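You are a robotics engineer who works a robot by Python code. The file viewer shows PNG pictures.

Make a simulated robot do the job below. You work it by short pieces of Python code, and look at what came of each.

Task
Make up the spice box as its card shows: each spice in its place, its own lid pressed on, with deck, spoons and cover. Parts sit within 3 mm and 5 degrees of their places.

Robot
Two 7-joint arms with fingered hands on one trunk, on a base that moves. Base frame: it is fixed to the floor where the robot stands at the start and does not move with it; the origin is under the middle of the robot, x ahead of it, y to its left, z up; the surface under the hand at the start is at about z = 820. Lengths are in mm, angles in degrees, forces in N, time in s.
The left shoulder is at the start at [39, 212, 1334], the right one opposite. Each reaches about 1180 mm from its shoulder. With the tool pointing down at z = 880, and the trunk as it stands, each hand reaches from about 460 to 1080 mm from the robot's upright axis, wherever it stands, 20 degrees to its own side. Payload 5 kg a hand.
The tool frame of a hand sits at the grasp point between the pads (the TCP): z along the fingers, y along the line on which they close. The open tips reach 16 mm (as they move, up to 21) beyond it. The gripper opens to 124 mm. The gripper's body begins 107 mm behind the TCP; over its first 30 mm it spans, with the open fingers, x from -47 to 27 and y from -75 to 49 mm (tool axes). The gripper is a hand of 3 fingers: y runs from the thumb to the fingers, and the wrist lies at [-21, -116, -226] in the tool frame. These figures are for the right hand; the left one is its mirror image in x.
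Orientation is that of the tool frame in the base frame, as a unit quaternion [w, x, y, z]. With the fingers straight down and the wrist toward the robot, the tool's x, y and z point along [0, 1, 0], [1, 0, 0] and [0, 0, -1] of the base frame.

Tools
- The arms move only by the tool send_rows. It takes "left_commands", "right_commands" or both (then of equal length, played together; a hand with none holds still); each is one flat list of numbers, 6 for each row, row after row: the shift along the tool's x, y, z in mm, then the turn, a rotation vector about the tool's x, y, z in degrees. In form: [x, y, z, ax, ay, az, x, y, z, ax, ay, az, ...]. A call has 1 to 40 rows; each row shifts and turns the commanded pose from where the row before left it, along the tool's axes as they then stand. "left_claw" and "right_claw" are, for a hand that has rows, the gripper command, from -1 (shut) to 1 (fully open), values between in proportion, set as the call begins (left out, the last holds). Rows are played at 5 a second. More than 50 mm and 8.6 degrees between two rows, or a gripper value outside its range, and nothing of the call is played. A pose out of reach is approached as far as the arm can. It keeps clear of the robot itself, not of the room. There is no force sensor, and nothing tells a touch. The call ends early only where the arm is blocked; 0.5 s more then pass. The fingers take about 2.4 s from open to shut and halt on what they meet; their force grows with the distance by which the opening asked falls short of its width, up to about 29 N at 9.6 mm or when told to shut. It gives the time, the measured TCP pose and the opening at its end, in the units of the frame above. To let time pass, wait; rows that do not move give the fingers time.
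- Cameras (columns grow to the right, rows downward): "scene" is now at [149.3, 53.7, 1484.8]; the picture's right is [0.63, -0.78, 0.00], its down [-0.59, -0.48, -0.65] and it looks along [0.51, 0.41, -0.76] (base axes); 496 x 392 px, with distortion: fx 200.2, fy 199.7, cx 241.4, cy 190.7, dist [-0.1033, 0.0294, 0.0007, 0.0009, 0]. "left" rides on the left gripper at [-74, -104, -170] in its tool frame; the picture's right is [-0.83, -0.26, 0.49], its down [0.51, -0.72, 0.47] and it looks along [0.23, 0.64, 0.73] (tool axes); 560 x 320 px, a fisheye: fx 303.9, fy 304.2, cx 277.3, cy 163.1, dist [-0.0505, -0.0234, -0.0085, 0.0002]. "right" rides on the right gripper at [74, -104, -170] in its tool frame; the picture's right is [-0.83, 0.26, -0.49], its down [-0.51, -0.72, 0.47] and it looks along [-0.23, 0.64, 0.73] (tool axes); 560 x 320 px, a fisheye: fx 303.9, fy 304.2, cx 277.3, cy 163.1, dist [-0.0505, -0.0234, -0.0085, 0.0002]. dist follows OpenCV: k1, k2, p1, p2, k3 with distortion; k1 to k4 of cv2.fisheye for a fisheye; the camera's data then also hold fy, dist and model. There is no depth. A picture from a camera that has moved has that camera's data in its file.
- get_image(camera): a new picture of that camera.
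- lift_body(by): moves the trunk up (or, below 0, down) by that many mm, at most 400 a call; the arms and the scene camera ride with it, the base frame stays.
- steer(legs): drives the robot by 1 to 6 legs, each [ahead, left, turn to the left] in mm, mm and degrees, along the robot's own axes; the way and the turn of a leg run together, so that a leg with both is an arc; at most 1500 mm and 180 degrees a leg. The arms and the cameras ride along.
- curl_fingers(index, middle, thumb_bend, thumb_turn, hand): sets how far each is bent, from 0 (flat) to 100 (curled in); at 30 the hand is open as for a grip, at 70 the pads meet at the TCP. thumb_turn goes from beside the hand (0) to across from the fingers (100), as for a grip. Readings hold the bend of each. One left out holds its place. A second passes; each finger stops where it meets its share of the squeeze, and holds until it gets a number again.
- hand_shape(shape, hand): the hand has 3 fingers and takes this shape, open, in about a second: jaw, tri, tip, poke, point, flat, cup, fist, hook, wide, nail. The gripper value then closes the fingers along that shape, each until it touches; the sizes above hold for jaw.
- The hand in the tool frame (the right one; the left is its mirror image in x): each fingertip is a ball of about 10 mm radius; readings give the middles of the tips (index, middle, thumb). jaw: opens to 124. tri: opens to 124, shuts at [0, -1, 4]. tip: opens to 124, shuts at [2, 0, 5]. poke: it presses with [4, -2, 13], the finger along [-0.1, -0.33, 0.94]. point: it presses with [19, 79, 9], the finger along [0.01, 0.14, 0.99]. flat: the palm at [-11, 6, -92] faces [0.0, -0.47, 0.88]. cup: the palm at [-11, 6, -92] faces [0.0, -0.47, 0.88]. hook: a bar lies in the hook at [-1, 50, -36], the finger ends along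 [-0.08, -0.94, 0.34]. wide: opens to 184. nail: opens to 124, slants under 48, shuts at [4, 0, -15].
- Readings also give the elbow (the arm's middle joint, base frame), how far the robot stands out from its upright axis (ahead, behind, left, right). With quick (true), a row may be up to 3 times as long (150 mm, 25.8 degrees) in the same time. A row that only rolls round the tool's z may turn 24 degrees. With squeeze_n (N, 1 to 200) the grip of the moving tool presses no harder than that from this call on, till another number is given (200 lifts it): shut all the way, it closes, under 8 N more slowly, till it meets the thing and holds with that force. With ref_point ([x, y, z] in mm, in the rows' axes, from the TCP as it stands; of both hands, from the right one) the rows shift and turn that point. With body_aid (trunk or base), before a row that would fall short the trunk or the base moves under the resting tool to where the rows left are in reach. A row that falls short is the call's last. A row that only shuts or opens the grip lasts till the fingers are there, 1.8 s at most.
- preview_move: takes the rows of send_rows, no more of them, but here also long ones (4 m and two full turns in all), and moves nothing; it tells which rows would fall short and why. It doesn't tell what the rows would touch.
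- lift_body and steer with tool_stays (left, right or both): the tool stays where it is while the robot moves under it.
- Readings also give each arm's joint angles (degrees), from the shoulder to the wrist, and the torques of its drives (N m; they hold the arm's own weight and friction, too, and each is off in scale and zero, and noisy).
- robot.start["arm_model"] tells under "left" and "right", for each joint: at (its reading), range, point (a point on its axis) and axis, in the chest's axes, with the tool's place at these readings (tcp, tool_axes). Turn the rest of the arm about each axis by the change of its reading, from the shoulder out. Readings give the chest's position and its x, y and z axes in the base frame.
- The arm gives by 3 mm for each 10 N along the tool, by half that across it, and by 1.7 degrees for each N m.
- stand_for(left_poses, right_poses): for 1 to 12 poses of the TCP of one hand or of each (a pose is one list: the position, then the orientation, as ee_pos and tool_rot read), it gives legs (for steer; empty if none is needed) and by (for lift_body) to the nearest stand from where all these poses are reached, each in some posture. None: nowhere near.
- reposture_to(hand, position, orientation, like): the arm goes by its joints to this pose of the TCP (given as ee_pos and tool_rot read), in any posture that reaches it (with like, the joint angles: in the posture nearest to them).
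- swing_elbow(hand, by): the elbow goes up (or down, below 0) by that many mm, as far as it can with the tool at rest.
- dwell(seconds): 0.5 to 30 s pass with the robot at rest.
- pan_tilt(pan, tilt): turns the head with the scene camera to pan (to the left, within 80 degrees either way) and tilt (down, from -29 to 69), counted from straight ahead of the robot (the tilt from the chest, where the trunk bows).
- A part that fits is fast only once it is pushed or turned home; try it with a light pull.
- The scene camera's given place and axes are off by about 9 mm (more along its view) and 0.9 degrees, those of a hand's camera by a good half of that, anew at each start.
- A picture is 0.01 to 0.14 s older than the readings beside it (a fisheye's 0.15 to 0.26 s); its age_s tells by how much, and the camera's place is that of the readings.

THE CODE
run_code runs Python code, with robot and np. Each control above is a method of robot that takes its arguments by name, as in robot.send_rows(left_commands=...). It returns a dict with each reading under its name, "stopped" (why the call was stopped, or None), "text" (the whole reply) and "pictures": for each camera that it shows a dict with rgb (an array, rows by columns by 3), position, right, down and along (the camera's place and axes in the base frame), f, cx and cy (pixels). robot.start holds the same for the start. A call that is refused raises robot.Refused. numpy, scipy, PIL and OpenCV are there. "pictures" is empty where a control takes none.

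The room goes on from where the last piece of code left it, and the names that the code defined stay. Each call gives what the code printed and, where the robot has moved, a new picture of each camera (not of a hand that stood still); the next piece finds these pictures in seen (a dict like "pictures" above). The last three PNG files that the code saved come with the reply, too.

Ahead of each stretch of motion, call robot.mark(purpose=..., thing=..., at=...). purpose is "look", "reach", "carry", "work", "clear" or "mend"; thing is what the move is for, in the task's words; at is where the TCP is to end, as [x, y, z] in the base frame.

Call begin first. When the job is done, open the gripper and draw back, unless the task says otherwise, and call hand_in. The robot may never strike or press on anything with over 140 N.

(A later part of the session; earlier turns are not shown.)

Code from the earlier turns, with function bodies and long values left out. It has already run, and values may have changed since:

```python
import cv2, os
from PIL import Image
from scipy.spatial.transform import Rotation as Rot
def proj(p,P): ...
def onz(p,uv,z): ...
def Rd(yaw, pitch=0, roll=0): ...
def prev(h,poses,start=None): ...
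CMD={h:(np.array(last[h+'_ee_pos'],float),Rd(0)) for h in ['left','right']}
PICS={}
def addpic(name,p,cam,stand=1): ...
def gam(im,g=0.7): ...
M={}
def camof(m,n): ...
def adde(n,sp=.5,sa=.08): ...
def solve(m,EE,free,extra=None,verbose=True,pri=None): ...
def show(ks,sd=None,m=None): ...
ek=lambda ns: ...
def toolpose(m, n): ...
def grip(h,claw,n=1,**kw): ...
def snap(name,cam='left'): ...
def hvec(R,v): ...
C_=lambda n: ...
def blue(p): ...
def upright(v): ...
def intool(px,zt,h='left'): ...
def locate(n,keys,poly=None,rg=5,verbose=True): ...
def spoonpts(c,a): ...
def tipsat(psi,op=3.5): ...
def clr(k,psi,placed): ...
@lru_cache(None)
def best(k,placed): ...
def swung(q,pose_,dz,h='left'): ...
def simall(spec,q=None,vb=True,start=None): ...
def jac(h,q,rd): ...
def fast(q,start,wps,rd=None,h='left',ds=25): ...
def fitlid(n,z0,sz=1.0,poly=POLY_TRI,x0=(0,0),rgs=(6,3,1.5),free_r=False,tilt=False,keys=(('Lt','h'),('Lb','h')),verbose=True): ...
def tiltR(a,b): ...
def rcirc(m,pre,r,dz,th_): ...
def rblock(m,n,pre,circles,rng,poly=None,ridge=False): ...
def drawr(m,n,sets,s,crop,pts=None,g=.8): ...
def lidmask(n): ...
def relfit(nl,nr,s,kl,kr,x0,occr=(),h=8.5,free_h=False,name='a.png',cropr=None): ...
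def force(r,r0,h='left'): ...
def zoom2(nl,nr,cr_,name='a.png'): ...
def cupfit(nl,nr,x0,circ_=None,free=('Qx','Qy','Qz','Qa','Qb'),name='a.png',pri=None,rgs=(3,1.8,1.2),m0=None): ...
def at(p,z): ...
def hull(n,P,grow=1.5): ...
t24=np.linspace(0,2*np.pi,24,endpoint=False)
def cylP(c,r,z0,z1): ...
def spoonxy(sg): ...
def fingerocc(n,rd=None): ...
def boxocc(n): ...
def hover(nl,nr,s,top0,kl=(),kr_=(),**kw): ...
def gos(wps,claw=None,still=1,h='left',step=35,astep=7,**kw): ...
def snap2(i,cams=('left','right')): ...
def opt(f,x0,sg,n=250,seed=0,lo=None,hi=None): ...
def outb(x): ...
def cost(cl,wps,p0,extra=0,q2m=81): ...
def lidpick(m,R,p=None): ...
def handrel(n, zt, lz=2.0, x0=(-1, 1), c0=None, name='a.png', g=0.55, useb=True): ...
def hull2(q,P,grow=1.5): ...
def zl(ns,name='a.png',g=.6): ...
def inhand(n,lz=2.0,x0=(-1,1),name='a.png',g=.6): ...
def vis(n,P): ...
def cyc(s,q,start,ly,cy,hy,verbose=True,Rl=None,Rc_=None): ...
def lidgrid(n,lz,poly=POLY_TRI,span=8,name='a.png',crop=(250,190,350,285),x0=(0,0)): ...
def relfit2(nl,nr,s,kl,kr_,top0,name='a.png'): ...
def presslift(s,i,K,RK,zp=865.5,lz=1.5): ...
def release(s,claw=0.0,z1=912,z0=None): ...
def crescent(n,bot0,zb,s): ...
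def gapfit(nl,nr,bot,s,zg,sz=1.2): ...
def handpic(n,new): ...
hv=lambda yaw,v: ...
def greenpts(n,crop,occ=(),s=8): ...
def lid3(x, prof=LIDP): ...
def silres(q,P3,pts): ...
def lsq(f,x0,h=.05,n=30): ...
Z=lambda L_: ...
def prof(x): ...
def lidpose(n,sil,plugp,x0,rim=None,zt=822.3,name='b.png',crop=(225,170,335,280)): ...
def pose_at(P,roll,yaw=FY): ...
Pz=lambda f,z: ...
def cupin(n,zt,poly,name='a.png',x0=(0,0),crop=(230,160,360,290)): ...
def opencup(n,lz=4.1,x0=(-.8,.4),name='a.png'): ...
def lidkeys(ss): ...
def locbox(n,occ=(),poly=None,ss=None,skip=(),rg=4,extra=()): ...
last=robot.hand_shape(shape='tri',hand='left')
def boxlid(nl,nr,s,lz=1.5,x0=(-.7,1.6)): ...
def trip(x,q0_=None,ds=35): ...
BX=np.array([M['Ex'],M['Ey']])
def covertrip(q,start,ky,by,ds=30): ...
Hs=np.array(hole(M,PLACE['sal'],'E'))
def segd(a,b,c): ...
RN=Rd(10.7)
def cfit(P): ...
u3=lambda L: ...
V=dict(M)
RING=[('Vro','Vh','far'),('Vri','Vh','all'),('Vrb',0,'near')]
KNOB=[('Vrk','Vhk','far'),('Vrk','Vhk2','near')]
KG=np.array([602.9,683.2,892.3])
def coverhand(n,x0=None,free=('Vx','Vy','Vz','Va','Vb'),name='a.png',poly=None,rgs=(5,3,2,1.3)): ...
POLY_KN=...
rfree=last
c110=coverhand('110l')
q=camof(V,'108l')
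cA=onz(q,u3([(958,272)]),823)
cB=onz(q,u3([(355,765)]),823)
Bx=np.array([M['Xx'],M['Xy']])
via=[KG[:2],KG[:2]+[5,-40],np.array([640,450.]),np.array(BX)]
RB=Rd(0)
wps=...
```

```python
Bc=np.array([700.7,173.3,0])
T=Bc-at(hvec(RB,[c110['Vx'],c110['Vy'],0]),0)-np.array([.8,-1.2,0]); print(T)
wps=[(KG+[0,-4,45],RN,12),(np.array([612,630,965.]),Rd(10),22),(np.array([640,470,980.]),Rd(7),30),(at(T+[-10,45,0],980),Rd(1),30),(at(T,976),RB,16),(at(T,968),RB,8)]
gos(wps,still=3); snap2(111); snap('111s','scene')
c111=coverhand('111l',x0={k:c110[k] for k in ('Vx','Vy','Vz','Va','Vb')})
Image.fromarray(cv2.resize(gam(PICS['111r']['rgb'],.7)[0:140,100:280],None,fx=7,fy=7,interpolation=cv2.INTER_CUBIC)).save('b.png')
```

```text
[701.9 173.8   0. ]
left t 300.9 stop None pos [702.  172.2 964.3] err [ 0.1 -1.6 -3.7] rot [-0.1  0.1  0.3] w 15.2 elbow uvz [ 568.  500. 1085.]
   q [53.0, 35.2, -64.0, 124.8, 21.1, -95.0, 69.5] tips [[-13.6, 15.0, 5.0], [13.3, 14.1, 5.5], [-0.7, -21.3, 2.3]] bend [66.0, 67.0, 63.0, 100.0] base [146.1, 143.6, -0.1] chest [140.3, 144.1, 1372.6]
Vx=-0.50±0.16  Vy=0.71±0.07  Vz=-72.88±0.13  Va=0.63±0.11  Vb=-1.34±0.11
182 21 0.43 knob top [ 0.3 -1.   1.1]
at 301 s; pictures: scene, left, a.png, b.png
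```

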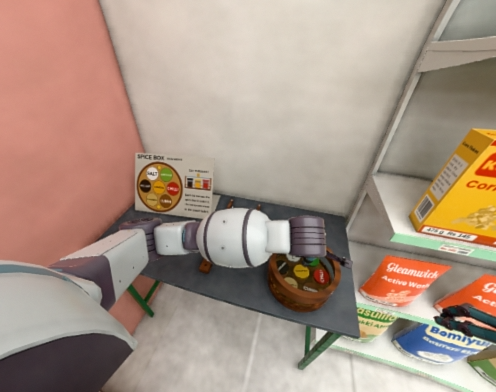

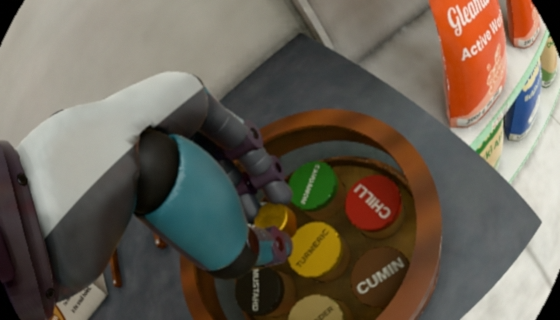

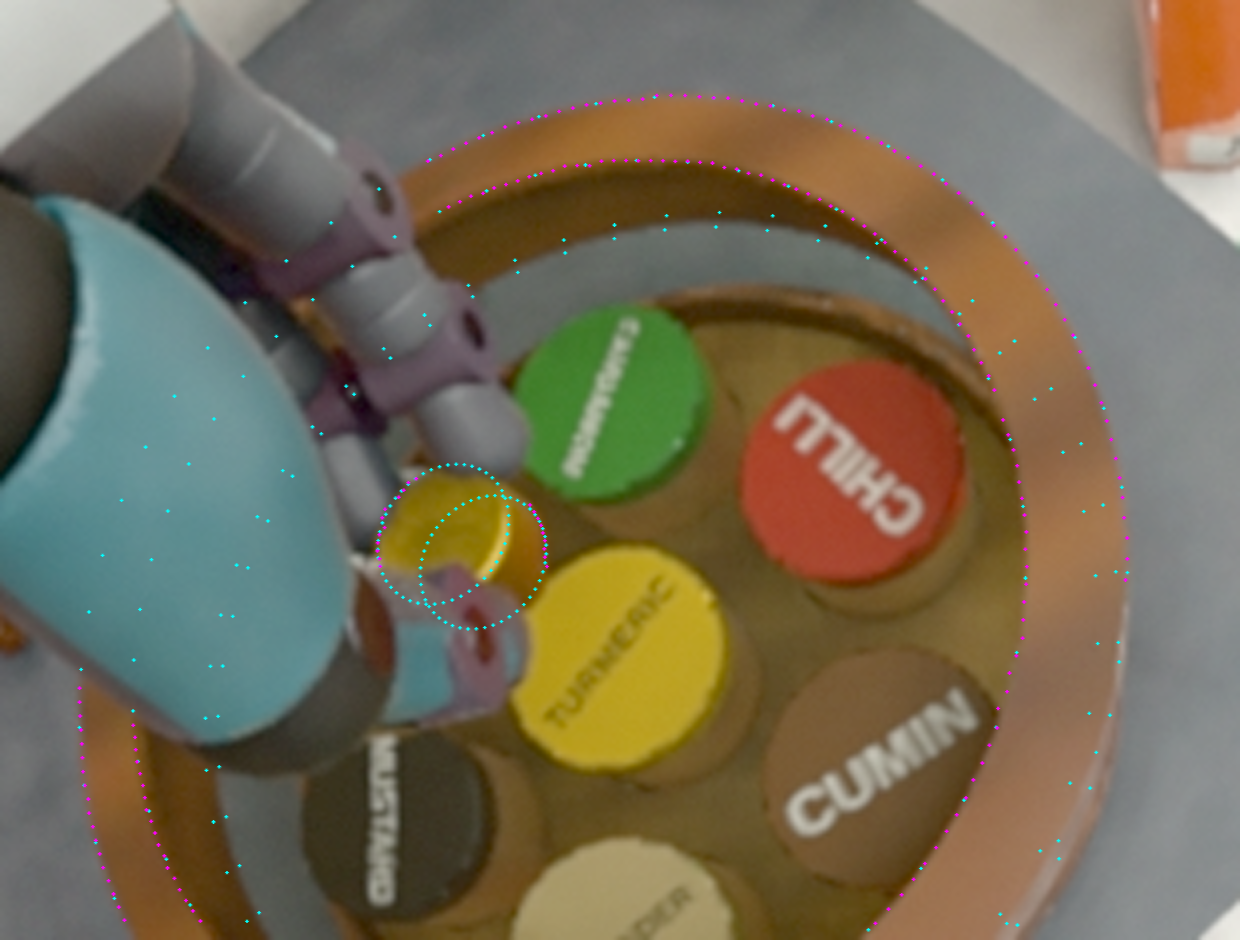

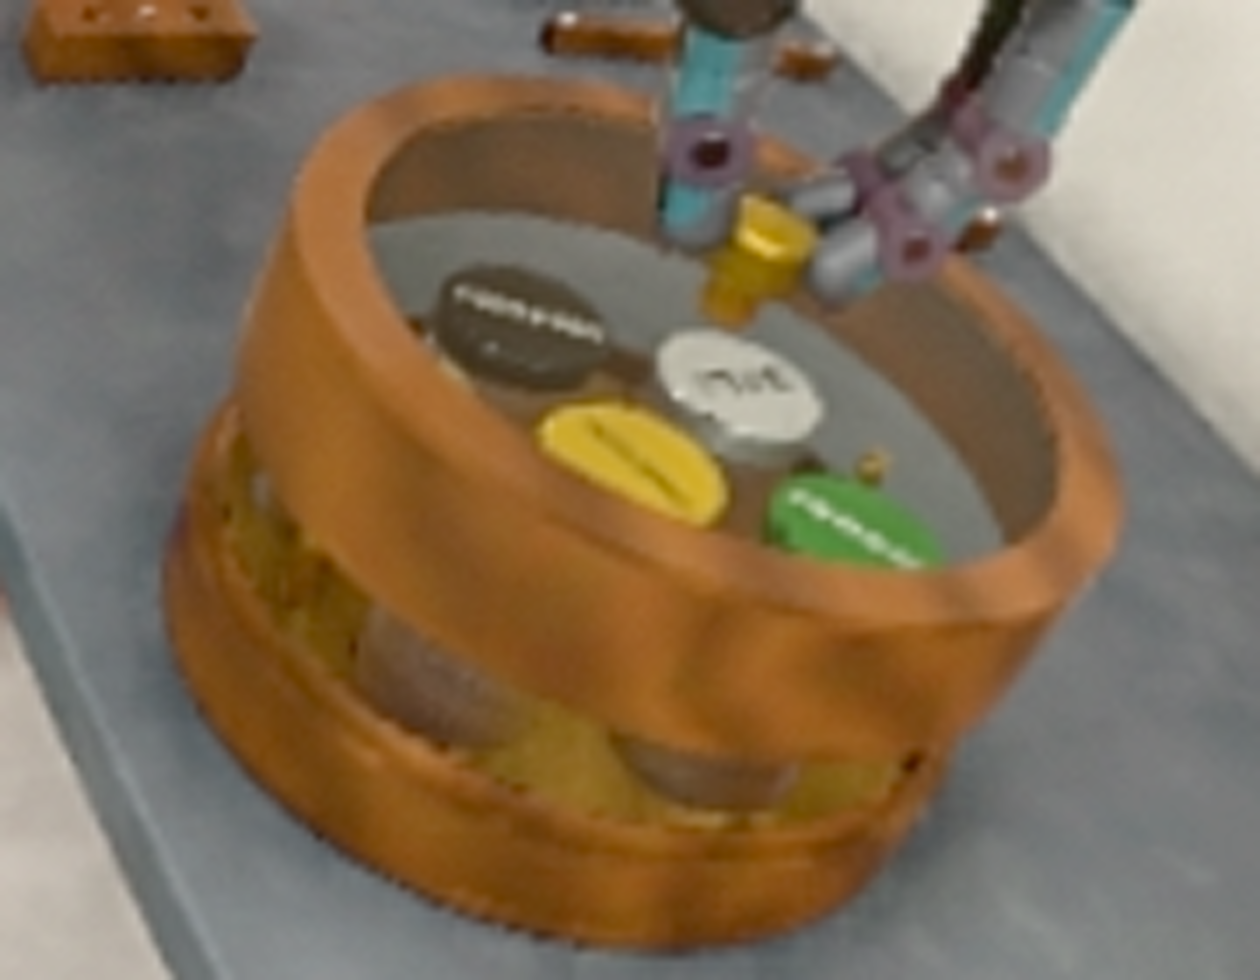

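```python
tpr=np.array(last['left_ee_pos']); 
def ringocc(n,m,pad=1.5):
    # region hidden by the cover's wooden ring: returned as polygons (quads)
    q=C_(n); t_=np.linspace(0,2*np.pi,49); out=[]
    A=proj(q,rcirc(m,'V',m['Vro']+pad,m['Vh']+pad,t_)); B=proj(q,rcirc(m,'V',m['Vri']-pad,m['Vh']+pad,t_)); C=proj(q,rcirc(m,'V',m['Vrb']+pad,-pad,t_)); D=proj(q,rcirc(m,'V',m['Vrw']-pad,-pad,t_))
    for i in range(48):
        out+= [np.array([A[i],A[i+1],B[i+1],B[i]]),np.array([A[i],A[i+1],C[i+1],C[i]]),np.array([C[i],C[i+1],D[i+1],D[i]]),np.array([A[i],A[i+1],D[i+1],D[i]])]
    return out
def worldcover(c,tp,tR):
    w=dict(c); b=tp+hvec(tR,[c['Vx'],c['Vy'],c['Vz']]); ax=hvec(tR,tiltR(c['Va'],c['Vb'])[:,2])
    w.update(Vx=b[0],Vy=b[1],Vz=b[2]); 
    from scipy.optimize import least_squares
    s=least_squares(lambda x:tiltR(*x)[:,2]-ax,[0,0]).x; w.update(Va=s[0],Vb=s[1]); return w
adde('111l',1.2,.15); adde('111r',1.2,.15)
tp,tR=toolpose(M,'111l'); w=worldcover(c111,tp,tR)
knobocc=lambda n,w:[hull(n,np.r_[rcirc(w,'V',16,45,t24),rcirc(w,'V',16,78,t24)],2)]
tp,tR=locbox('111l',ringocc('111l',w)+knobocc('111l',w),POLY_KN,ss=['car','chi','cum','tur','mus','cor'])
print('true-cmd',(tp-CMD['left'][0]).round(1),Rot.from_matrix(tR@CMD['left'][1].T).as_rotvec(degrees=True).round(2))
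w=worldcover(c111,tp,tR); show(['Vx','Vy','Vz','Va','Vb'],None,w); print(tiltR(w['Va'],w['Vb'])[:,2])
for k in ek(['111l','111r']): w[k]=M[k]
Image.fromarray(drawr(w,'111r',[('V',RING+KNOB+[('Vrw',0,0)])],7,(100,0,280,140),g=.7)).save('a.png')
print([k for k in M if k.endswith('re0')][-8:])
```

```text
{'111l': (183, 0.67)}
true-cmd [ 0.8 -1.4 -1.2] [-0.2 -0.  -0.2]
Vx=702.28  Vy=172.90  Vz=893.97  Va=0.61  Vb=-1.17
[ 0. -0.  1.]
['67re0', '70re0', '73re0', '74re0', '77re0', '79re0', '94re0', '111re0']
at 301 s; pictures: a.png
```

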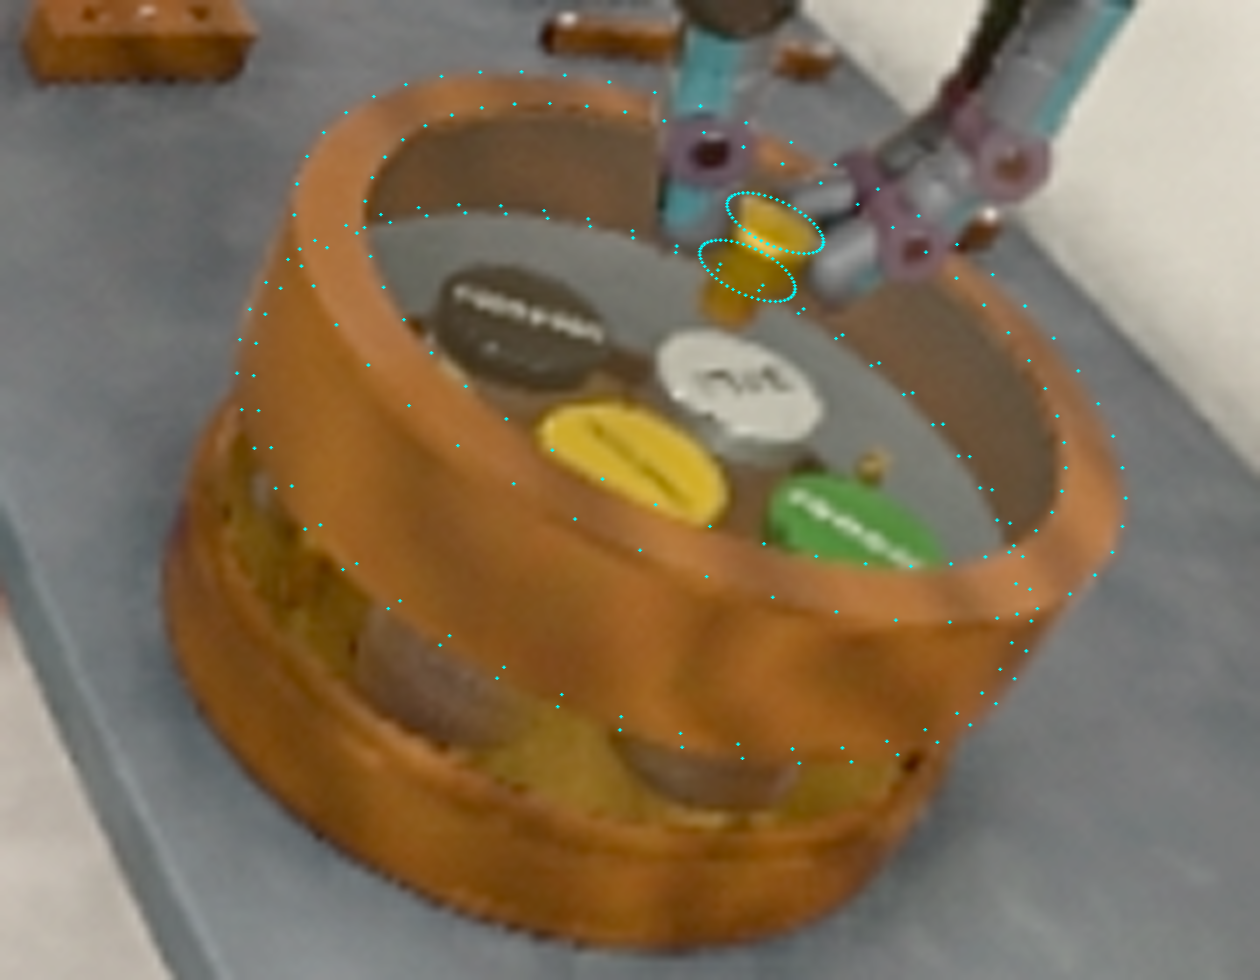

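```python
ALL=['cor','cum','tur','mus','chi','car','sal']
m=dict(M); m.update({k:w[k] for k in w if k.startswith('V')})
m.update(Yx=700.4,Yy=173.,Yz=0.,Ya=0.,Yb=0.,Yro=111.5,Yri=108.4,Yzl=859.,Yrb=117.1,Yzb=822.9)
adde('108r',1.2,.15)
# camera of 108r from the lids
PICS['108r']['occ']=[]
_=locbox('108r',[],None,ss=ALL)
for k in ek(['108r']): m[k]=M[k]
for k,k2 in zip(ek(['111r']),ek(['108r'])): m[k]=M[k2]
print([round(M[k],2) for k in ek(['108r'])], PICS['108r']['position'],PICS['111r']['position'])
blocks=[];pts={}
for rg in (2.5,1.5):
    blocks=[]
    for n in ('106l','107l','108r'):
        PICS[n]['occ']=boxocc(n)+([hull(n,cylP(Hs,45,870,930),2)] if n[-1]=='l' else [])
        cs=[('Yro','Yzl','far'),('Yri','Yzl','far')] if n[-1]=='l' else [('Yrb','Yzb','near'),('Yri','Yzl','near'),('Yro','Yzl','far')]
        f,p=rblock(m,n,'Y',cs,rg); blocks.append(f); pts[n]=p
    sd=solve(m,{},['Yx','Yy','Yro','Yri'],blocks,verbose=False)
show(['Yx','Yy','Yro','Yri'],sd,m); print([(len(pts[n]),np.std(f(m)).round(2)) for n,f in zip(pts,blocks)])
YC=[('Yro','Yzl',0),('Yri','Yzl',0),('Yrb','Yzb',0)]
Image.fromarray(drawr(m,'108r',[('Y',YC)],8,(110,20,260,140),pts['108r'],g=.7)).save('a.png')
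Image.fromarray(drawr(m,'107l',[('Y',YC[:2])],5,(280,120,530,320),pts['107l'],g=.6)).save('b.png')
```

```text
{'108r': (145, 0.31)}
[np.float64(0.1), np.float64(0.28), np.float64(0.54), np.float64(0.02), np.float64(-0.01), np.float64(-0.06)] [ 425.4 -242.5 1184.7] [ 425.5 -242.6 1184.6]
Yx=701.77±0.09  Yy=173.62±0.14  Yro=109.01±0.14  Yri=108.97±0.13
[(86, np.float64(0.31)), (90, np.float64(0.33)), (127, np.float64(0.76))]
at 301 s; pictures: a.png, b.png
```

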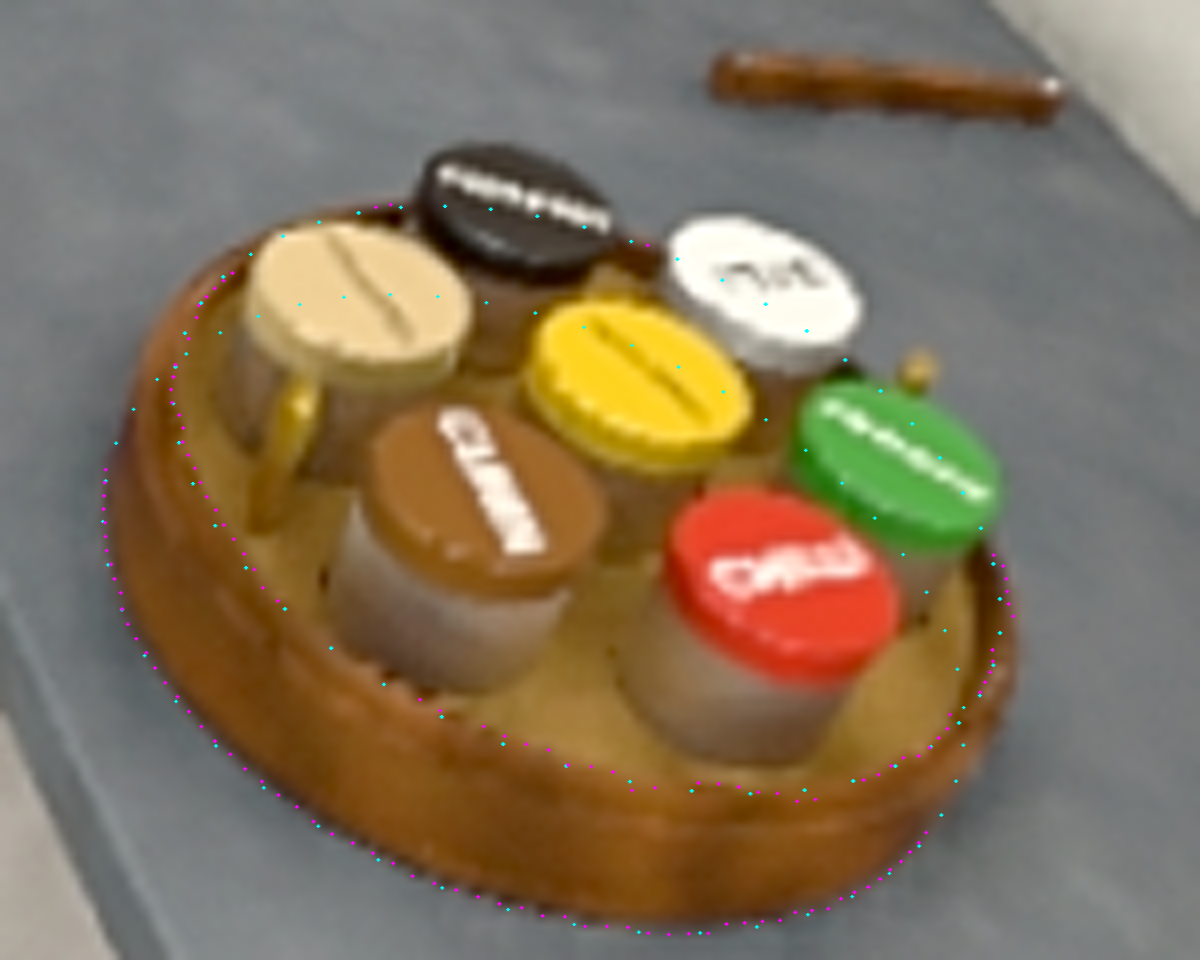

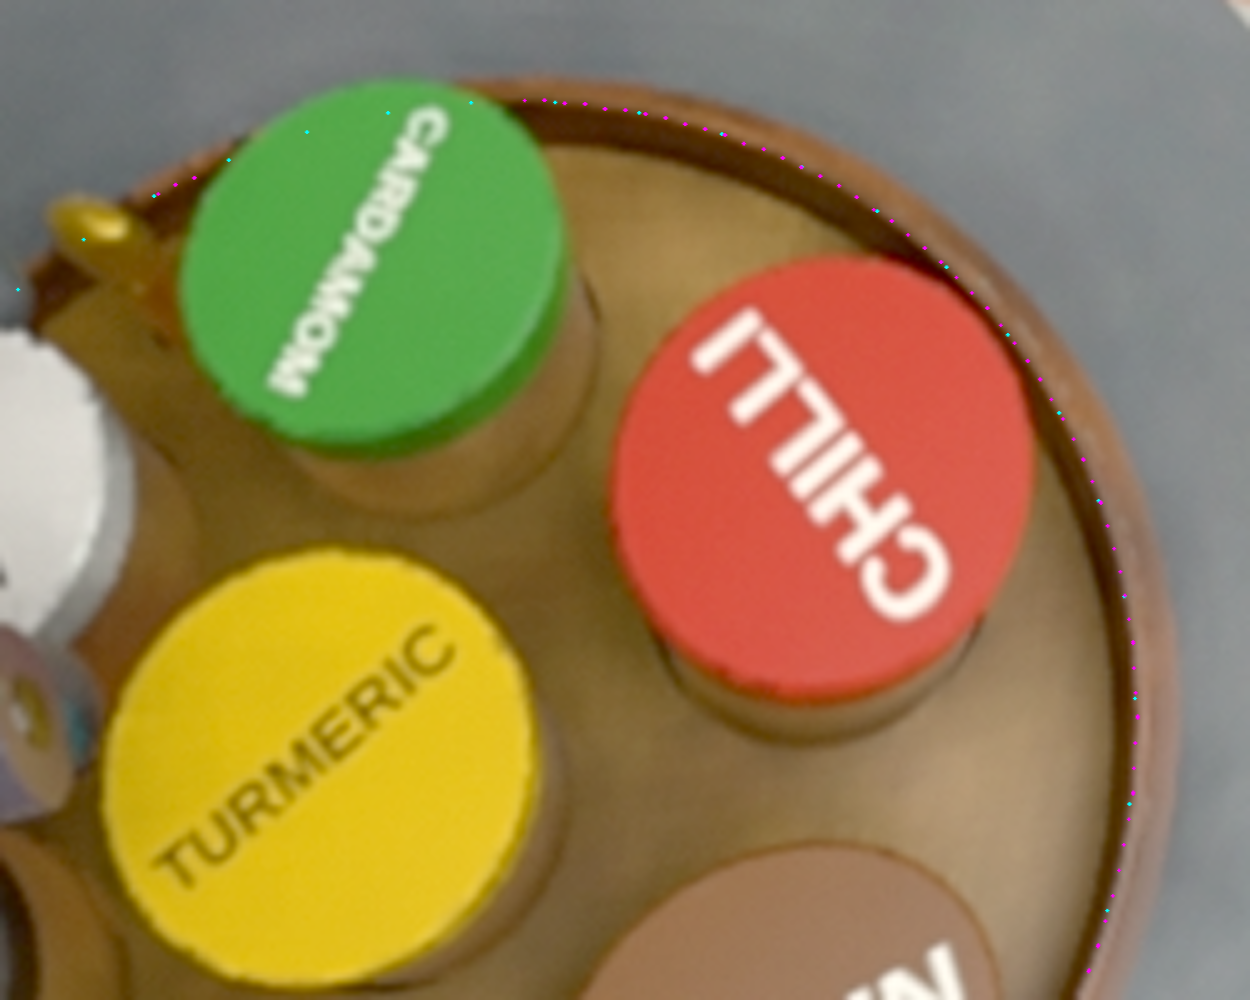

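```python
for k,k2 in zip(ek(['111r']),ek(['108r'])): m[k]=M[k2]
PICS['111r']['occ']=[np.array([(190,0),(270,0),(270,48),(190,48)])]
m2=dict(m)
for rg in (2,1.3):
    f,p=rblock(m2,'111r','V',[('Vro','Vh','far'),('Vri','Vh','all'),('Vrb',0,'near')],rg)
    sd=solve(m2,{},['Vx','Vy','Vz','Va','Vb'],[f],verbose=False,pri={'Vz':(894,1)})
show(['Vx','Vy','Vz','Va','Vb'],sd,m2); print(len(p),np.std(f(m2)).round(2))
# inner wall radius from the left view
mm=dict(c110)
for rg in (3,1.5):
    f,p=rblock(mm,'110lh','V',[('Vrw',0,'far')],rg); keep=None
    PICS['110lh']['occ']=[np.array([(372,0),(560,0),(560,320),(372,320)]),np.array([(215,200),(560,200),(560,320),(235,320)])]
    f,p=rblock(mm,'110lh','V',[('Vrw',0,'far')],rg); sd=solve(mm,{},['Vrw'],[f],verbose=False)
show(['Vrw'],sd,mm); print(len(p))
```

```text
Vx=703.01±0.41  Vy=173.63±0.57  Vz=893.21±0.33  Va=1.00±0.14  Vb=-1.07±0.13
201 0.43
Vrw=113.69±0.14
31
at 301 s; pictures: none, as the robot has not moved
```

```python
rfree=last
T2=T+np.array([-1.7,0.3,0])
gos([(at(T2,948),RB,10),(at(T2,934),RB,7),(at(T2,926),RB,4)],still=2); print(force(last,rfree))
snap2(112); snap('112s','scene')
c112=coverhand('112l',x0={k:c111[k] for k in ('Vx','Vy','Vz','Va','Vb')})
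Image.fromarray(cv2.resize(gam(PICS['112r']['rgb'],.7)[0:140,100:280],None,fx=7,fy=7,interpolation=cv2.INTER_CUBIC)).save('b.png')
```

```text
left t 302.7 stop None pos [699.6 173.  925.3] err [-0.6 -1.1 -0.7] rot [-0.2  0.   0.3] w 15.1 elbow uvz [ 554.  505. 1073.]
   q [50.5, 35.5, -65.9, 122.7, 17.8, -91.2, 70.3] tips [[-13.6, 15.0, 5.0], [13.3, 14.1, 5.5], [-0.7, -21.3, 2.3]] bend [66.0, 67.0, 63.0, 100.0] base [146.1, 143.7, -0.1] chest [139.9, 144.6, 1373.6]
(array([ 1.6, -0.1,  3.2]), array([-0. ,  0.1, -0. ,  0.1, -0.1,  0.2,  0.1]))
Traceback (most recent call last):
  File "code202", line 4, in <module>
    snap2(112); snap('112s','scene')
    ~~~~~^^^^^
  File "code97", line 6, in snap2
    for c in cams: snap('%d%s'%(i,c[0]),c)
                   ~~~~^^^^^^^^^^^^^^^^^^^
  File "code22", line 2, in snap
    def snap(name,cam='left'): return keep(name,cam,robot.get_image(camera=cam)['pictures'][cam])
                                      ~~~~^^^^^^^^^^^^^^^^^^^^^^^^^^^^^^^^^^^^^^^^^^^^^^^^^^^^^^^
TypeError: 'NoneType' object is not callable
at 303 s; pictures: scene, left
```

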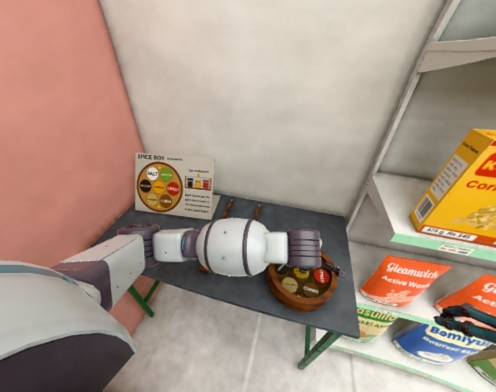

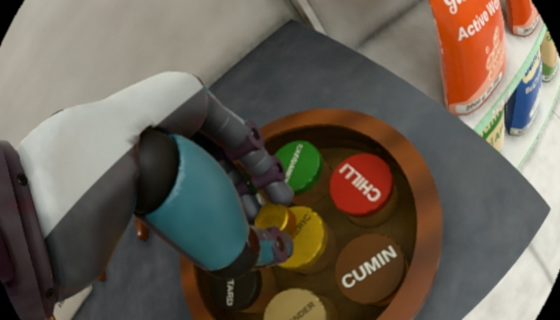

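```python
import linecache,re
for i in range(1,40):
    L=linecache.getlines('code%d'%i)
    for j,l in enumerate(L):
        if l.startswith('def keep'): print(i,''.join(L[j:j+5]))
print({k:(v if np.size(v)<8 else '...') for k,v in PICS['111r'].items() if k not in ('rgb','occ','E')})
```

```text
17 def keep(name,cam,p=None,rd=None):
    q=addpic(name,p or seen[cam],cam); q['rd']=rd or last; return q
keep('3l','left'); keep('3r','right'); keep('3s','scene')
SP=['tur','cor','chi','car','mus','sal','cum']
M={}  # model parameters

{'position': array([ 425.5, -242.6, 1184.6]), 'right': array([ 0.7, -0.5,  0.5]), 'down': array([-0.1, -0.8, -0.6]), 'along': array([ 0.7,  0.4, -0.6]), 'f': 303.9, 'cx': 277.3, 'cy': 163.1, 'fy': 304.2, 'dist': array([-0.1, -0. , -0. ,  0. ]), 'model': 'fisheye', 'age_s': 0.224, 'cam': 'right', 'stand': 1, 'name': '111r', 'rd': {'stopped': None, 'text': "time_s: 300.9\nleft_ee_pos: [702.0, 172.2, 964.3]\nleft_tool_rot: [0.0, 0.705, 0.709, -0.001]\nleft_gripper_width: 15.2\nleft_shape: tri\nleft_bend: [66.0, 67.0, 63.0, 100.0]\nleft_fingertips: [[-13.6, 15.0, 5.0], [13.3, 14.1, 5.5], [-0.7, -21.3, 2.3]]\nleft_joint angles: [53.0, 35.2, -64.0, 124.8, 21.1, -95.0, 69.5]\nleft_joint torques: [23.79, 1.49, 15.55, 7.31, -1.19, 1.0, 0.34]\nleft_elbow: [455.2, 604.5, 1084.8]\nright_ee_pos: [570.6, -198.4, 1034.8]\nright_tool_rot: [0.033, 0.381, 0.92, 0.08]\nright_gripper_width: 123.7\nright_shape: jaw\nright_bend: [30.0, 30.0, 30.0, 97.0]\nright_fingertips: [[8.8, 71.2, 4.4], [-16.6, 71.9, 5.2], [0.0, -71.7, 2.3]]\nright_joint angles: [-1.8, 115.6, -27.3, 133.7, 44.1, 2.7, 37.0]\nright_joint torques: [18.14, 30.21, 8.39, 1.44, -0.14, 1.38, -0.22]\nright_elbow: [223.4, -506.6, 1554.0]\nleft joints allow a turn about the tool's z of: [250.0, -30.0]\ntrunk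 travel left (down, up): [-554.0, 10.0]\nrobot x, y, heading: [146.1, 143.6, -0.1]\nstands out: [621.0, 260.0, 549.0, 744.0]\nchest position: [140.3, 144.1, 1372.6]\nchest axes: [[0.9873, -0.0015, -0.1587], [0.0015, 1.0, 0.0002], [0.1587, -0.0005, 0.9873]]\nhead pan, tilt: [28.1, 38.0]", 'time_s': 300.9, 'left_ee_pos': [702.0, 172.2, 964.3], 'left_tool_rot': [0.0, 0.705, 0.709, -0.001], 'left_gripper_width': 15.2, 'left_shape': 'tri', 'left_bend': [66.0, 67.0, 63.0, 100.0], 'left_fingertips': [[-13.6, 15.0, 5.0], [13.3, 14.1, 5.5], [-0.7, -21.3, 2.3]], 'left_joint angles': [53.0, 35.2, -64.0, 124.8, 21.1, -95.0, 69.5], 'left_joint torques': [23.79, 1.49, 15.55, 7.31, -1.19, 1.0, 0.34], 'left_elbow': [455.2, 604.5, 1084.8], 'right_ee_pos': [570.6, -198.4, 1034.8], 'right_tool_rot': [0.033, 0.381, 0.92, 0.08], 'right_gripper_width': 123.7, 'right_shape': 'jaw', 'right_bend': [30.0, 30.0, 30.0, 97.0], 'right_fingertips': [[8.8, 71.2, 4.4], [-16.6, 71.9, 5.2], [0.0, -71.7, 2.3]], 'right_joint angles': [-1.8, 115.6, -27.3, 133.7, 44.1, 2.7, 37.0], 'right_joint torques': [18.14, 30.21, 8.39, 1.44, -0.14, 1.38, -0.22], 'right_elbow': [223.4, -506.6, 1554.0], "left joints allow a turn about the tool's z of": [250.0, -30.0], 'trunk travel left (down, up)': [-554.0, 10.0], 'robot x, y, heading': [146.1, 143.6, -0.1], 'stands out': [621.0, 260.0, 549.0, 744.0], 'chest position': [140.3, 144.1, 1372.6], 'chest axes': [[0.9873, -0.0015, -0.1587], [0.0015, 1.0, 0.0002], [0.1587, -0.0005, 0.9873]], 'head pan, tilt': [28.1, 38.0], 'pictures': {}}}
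at 303 s; pictures: none, as the robot has not moved
```

```python
def keep(name,cam,p=None,rd=None):
    q=addpic(name,p or seen[cam],cam); q['rd']=rd or last; return q
snap2(112); snap('112s','scene')
c112=coverhand('112l',x0={k:c111[k] for k in ('Vx','Vy','Vz','Va','Vb')})
adde('112l',1.2,.15); adde('112r',1.2,.15)
tp,tR=toolpose(M,'112l'); w=worldcover(c112,tp,tR)
tp,tR=locbox('112l',ringocc('112l',w)+knobocc('112l',w),POLY_KN,ss=['car','chi','cum','tur','mus','cor'])
print('true',tp.round(1),Rot.from_matrix(tR@CMD['left'][1].T).as_rotvec(degrees=True).round(2))
w=worldcover(c112,tp,tR); show(['Vx','Vy','Vz','Va','Vb'],None,w)
m2=dict(w)
for k,k2 in zip(ek(['112r']),ek(['108r'])): m2[k]=M[k2]
PICS['112r']['occ']=[np.array([(185,0),(270,0),(270,62),(185,62)])]
for rg in (2.5,1.3):
    f,p=rblock(m2,'112r','V',[('Vro','Vh','far'),('Vri','Vh','all')],rg)
    sd=solve(m2,{},['Vx','Vy','Vz','Va','Vb'],[f],verbose=False,pri={'Vz':(w['Vz'],1)})
show(['Vx','Vy','Vz','Va','Vb'],sd,m2); print(len(p),np.std(f(m2)).round(2))
Image.fromarray(cv2.resize(gam(PICS['112r']['rgb'],.7)[10:145,100:275],None,fx=8,fy=8,interpolation=cv2.INTER_CUBIC)).save('b.png')
```

```text
Vx=-0.30±0.15  Vy=0.38±0.07  Vz=-72.81±0.13  Va=-0.12±0.10  Vb=-1.16±0.11
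184 26 0.36 knob top [-0.5 -1.1  1.2]
{'112l': (188, 0.74)}
true [701.3 172.2 927.6] [-0.2  0.2 -0.3]
Vx=700.80  Vy=172.31  Vz=854.81  Va=0.06  Vb=-0.95
Vx=701.70±0.54  Vy=173.61±0.75  Vz=853.61±0.44  Va=0.16±0.16  Vb=-1.01±0.15
151 0.37
at 303 s; pictures: a.png, b.png
```

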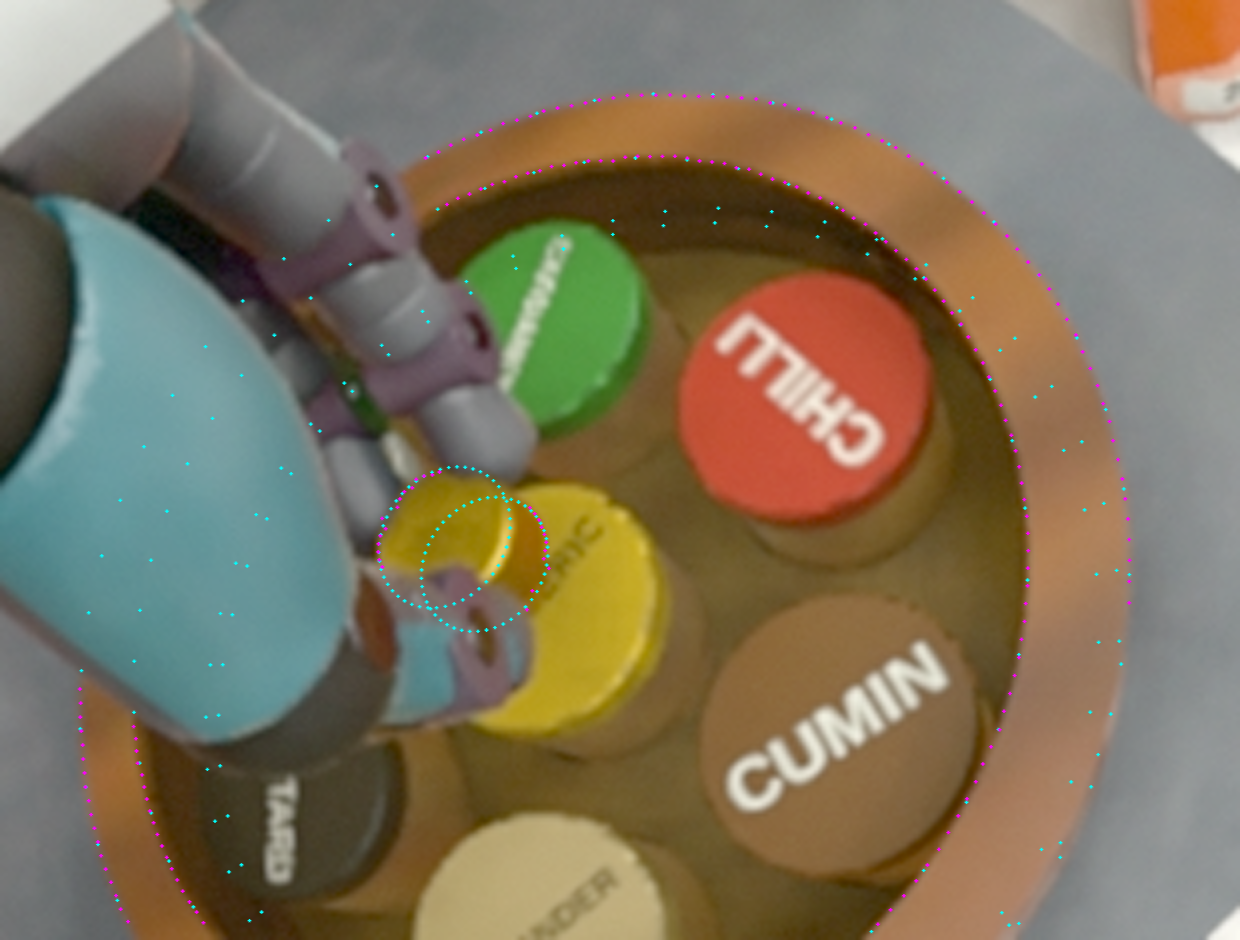

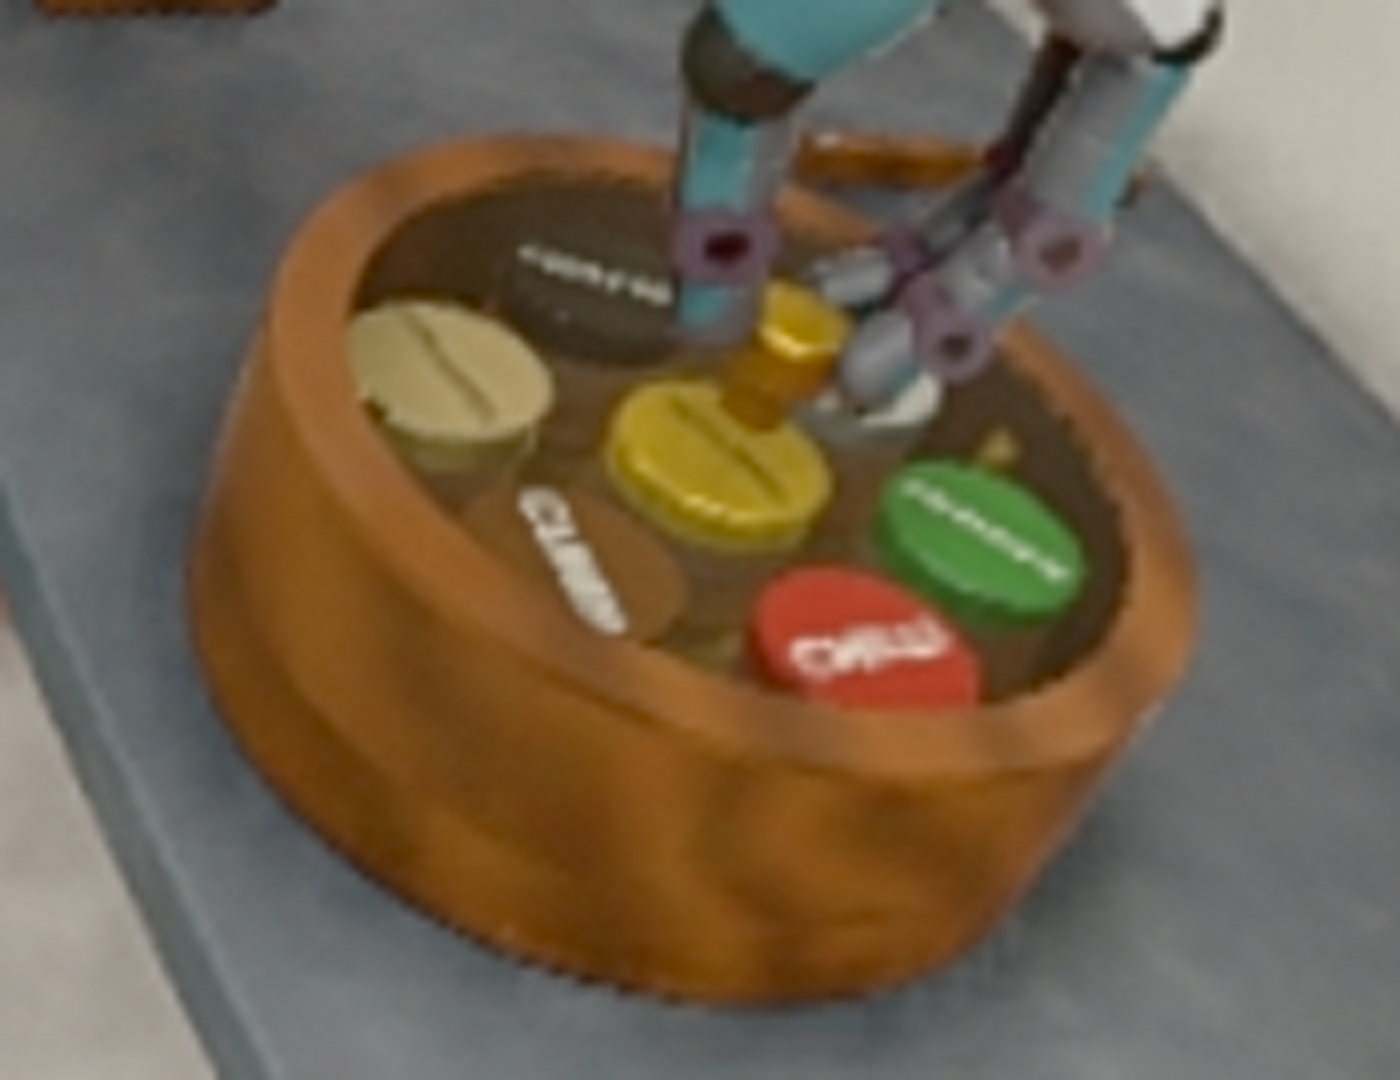

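```python
def coverworld(i,c0):
    nl,nr='%dl'%i,'%dr'%i
    c=coverhand(nl,x0={k:c0[k] for k in ('Vx','Vy','Vz','Va','Vb')},name=None)
    adde(nl,1.2,.15); adde(nr,1.2,.15)
    tp,tR=toolpose(M,nl); w=worldcover(c,tp,tR)
    tp,tR=locbox(nl,ringocc(nl,w)+knobocc(nl,w),POLY_KN,ss=['car','chi','cum','tur','mus','cor'])
    w=worldcover(c,tp,tR); print('left :',end=' '); show(['Vx','Vy','Vz','Va','Vb'],None,w)
    m2=dict(w)
    for k,k2 in zip(ek([nr]),ek(['108r'])): m2[k]=M[k2]
    PICS[nr]['occ']=[np.array([(185,0),(270,0),(270,62),(185,62)])]
    for rg in (2.5,1.3):
        f,p=rblock(m2,nr,'V',[('Vro','Vh','far'),('Vri','Vh','all')],rg)
        sd=solve(m2,{},['Vx','Vy','Vz','Va','Vb'],[f],verbose=False,pri={'Vz':(w['Vz'],1)})
    print('right:',end=' '); show(['Vx','Vy','Vz','Va','Vb'],sd,m2); return c,w,m2
gos([(at(T2,922.5),RB,2)],still=2); print(force(last,rfree))
snap2(113); snap('113s','scene')
c113,w113,r113=coverworld(113,c112)
Image.fromarray(cv2.resize(gam(PICS['113r']['rgb'],.7)[10:145,100:275],None,fx=8,fy=8,interpolation=cv2.INTER_CUBIC)).save('b.png')
```

```text
left t 303.6 stop None pos [699.8 174.8 923.4] err [-0.4  0.7  0.9] rot [-0.2  0.   0.3] w 15.2 elbow uvz [ 555.  507. 1075.]
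   q [50.3, 35.7, -65.9, 122.7, 17.7, -90.9, 70.3] tips [[-13.6, 15.0, 5.0], [13.3, 14.1, 5.5], [-0.7, -21.3, 2.3]] bend [67.0, 67.0, 63.0, 100.0] base [146.1, 143.6, -0.1] chest [140.1, 144.6, 1373.6]
(array([3.2, 0.4, 5.4]), array([ 0.1,  0.1, -0.2,  0.1, -0.2,  0.1,  0. ]))
Vx=-0.29±0.16  Vy=-0.70±0.07  Vz=-72.71±0.13  Va=-0.07±0.10  Vb=-0.25±0.11
180 25 0.32 knob top [-0.4 -1.   1.3]
{'113l': (165, 0.38)}
left : Vx=699.80  Vy=172.14  Vz=853.99  Va=0.04  Vb=0.06
right: Vx=701.59±0.54  Vy=173.29±0.75  Vz=851.78±0.45  Va=0.18±0.16  Vb=-0.07±0.15
at 304 s; pictures: scene, b.png
```

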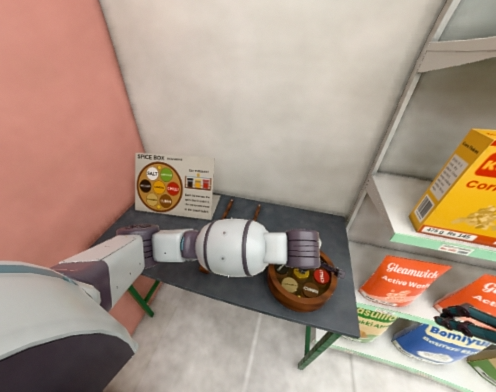

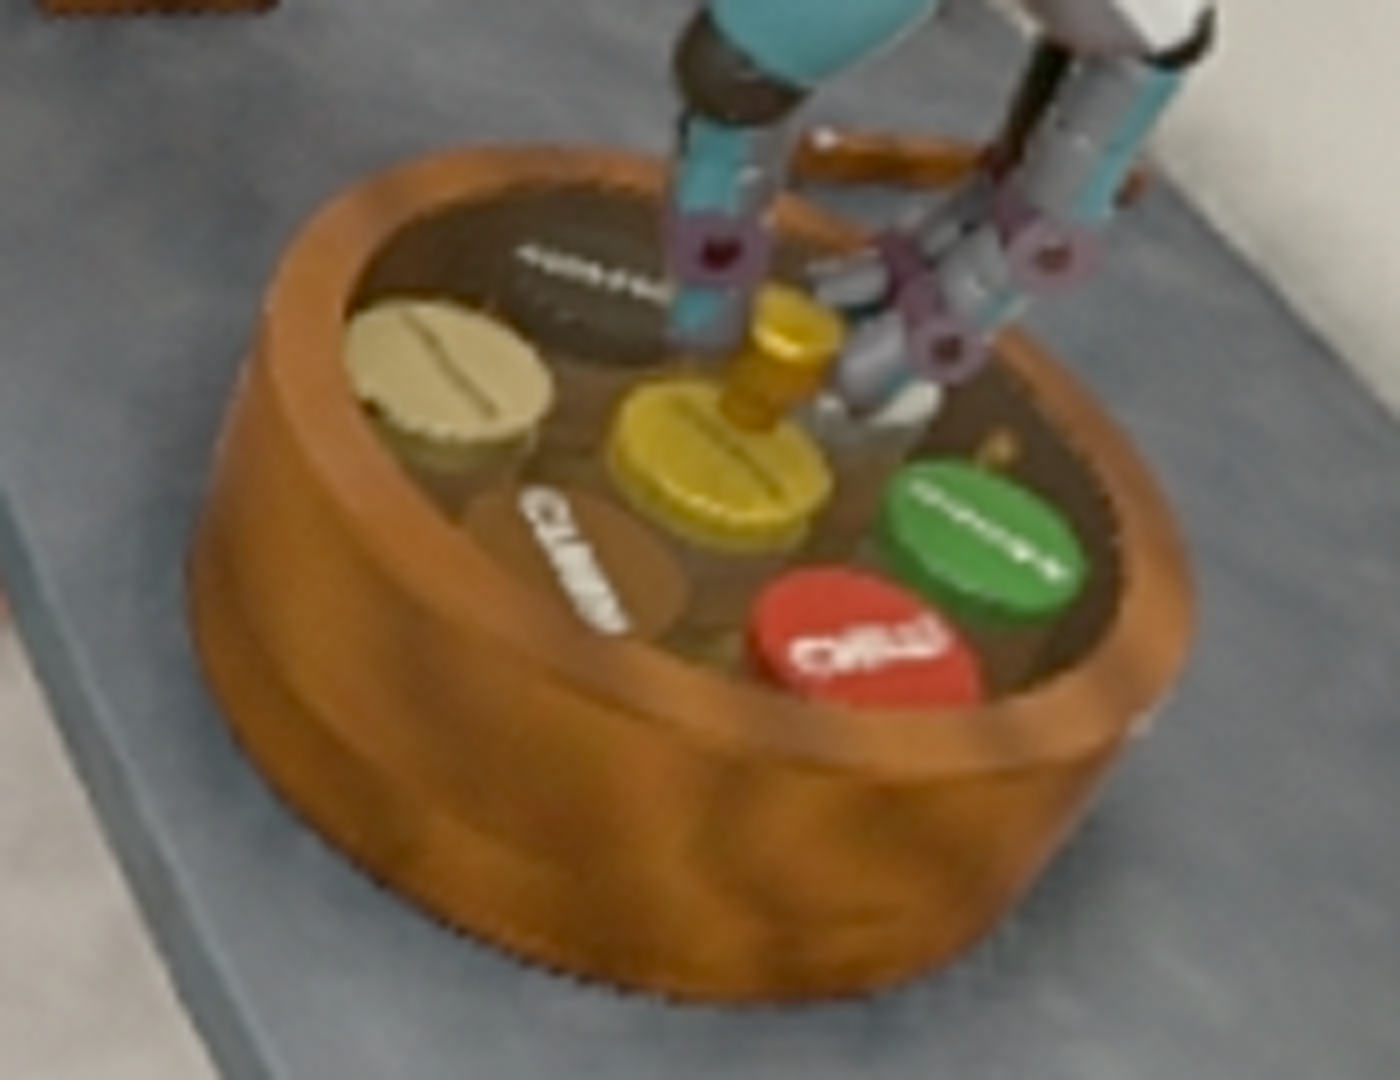

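```python
END=np.array([600,400,1030.])
wps=[(at(T2,924),RB,5),(at(T2,925),RB,5),(at(T2,927),RB,5),(at(T2,962),RB,14),(at(T2+[-25,50,0],1005),Rd(3),28),(END,Rd(12),35)]
qq,cl,mk=fast(np.array(last['left_joint angles']),CMD['left'],wps); print(qq.round(),cl,mk[-1])
assert cl['jl']>=3 and cl['lsh']>25
robot.mark(purpose='clear',thing='cover',at=list(END))
gos(wps,claw=0.6,still=2)
snap2(114); snap('114s','scene')
Image.fromarray(cv2.resize(gam(PICS['114r']['rgb'],.7)[10:145,100:275],None,fx=8,fy=8,interpolation=cv2.INTER_CUBIC)).save('b.png')
Image.fromarray(cv2.resize(gam(PICS['114s']['rgb'],.7)[140:340,80:370],None,fx=5,fy=5,interpolation=cv2.INTER_CUBIC)).save('a.png')
```

```text
[ 43.  69. -50. 145.  32. -89.  79.] {'jl': -1, 'q2': 69, 'lsh': 177, 'rsh': 252, 'wall': 162, 'tab': 104, 'body': 176} [ 462.  698. 1197.]
Traceback (most recent call last):
  File "code206", line 4, in <module>
    assert cl['jl']>=3 and cl['lsh']>25
           ^^^^^^^^^^^^^^^^^^^^^^^^^^^^
AssertionError
at 304 s; pictures: none, as the robot has not moved
```

```python
for END,ye in (([690,400,1000.],5),([700,420,1000.],8),([680,450,1000.],10),([720,400,1020.],5),([700,380,1010.],0)):
    END=np.array(END)
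    wps=[(at(T2,924),RB,5),(at(T2,925),RB,5),(at(T2,927),RB,5),(at(T2,962),RB,14),(at(T2+[0,50,0],990),Rd(1),28),(END,Rd(ye),35)]
    qq,cl,mk=fast(np.array(last['left_joint angles']),CMD['left'],wps); print(END,qq.round(),cl,mk[-1])
```

```text
[ 690.  400. 1000.] [ 47.  64. -52. 132.  34. -79.  66.] {'jl': 11, 'q2': 64, 'lsh': 182, 'rsh': 252, 'wall': 182, 'tab': 104, 'body': 178} [ 484.  678. 1185.]
[ 700.  420. 1000.] [ 47.  65. -52. 131.  34. -79.  67.] {'jl': 12, 'q2': 65, 'lsh': 182, 'rsh': 252, 'wall': 177, 'tab': 104, 'body': 178} [ 480.  683. 1190.]
[ 680.  450. 1000.] [ 44.  71. -51. 133.  35. -77.  70.] {'jl': 11, 'q2': 70, 'lsh': 180, 'rsh': 252, 'wall': 151, 'tab': 104, 'body': 178} [ 456.  710. 1215.]
[ 720.  400. 1020.] [ 50.  62. -51. 129.  37. -81.  63.] {'jl': 14, 'q2': 62, 'lsh': 188, 'rsh': 252, 'wall': 194, 'tab': 104, 'body': 178} [ 499.  667. 1185.]
[ 700.  380. 1010.] [ 49.  62. -53. 131.  36. -78.  62.] {'jl': 12, 'q2': 62, 'lsh': 187, 'rsh': 252, 'wall': 195, 'tab': 104, 'body': 178} [ 498.  666. 1180.]
at 304 s; pictures: none, as the robot has not moved
```

```python
END=np.array([700,400,1010.])
wps=[(at(T2,924),RB,5),(at(T2,925),RB,5),(at(T2,927),RB,5),(at(T2,962),RB,14),(at(T2+[0,50,0],992),Rd(1),28),(END,Rd(5),35)]
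robot.mark(purpose='clear',thing='cover',at=list(END))
gos(wps,claw=0.8,still=2)
snap2(114); snap('114s','scene')
Image.fromarray(cv2.resize(gam(PICS['114r']['rgb'],.7)[10:145,100:275],None,fx=8,fy=8,interpolation=cv2.INTER_CUBIC)).save('b.png')
Image.fromarray(cv2.resize(gam(PICS['114s']['rgb'],.7)[140:340,80:370],None,fx=5,fy=5,interpolation=cv2.INTER_CUBIC)).save('a.png')
Image.fromarray(cv2.resize(gam(PICS['114l']['rgb'],.6)[60:320,300:560],None,fx=4,fy=4,interpolation=cv2.INTER_CUBIC)).save('c.png')
```

```text
left t 307.3 stop None pos [ 699.9  397.5 1009.6] err [-0.1 -2.5 -0.4] rot [-0.2 -0.2  0.3] w 111.7 elbow uvz [ 479.  689. 1203.]
   q [48.7, 63.7, -52.3, 131.3, 35.1, -80.0, 65.8] tips [[-12.9, 66.0, 5.2], [12.1, 65.5, 4.8], [0.6, -66.9, 4.4]] bend [34.0, 34.0, 34.0, 98.0] base [146.1, 143.6, -0.1] chest [140.4, 143.7, 1373.8]
at 307 s; pictures: scene, left, b.png, a.png, c.png
```

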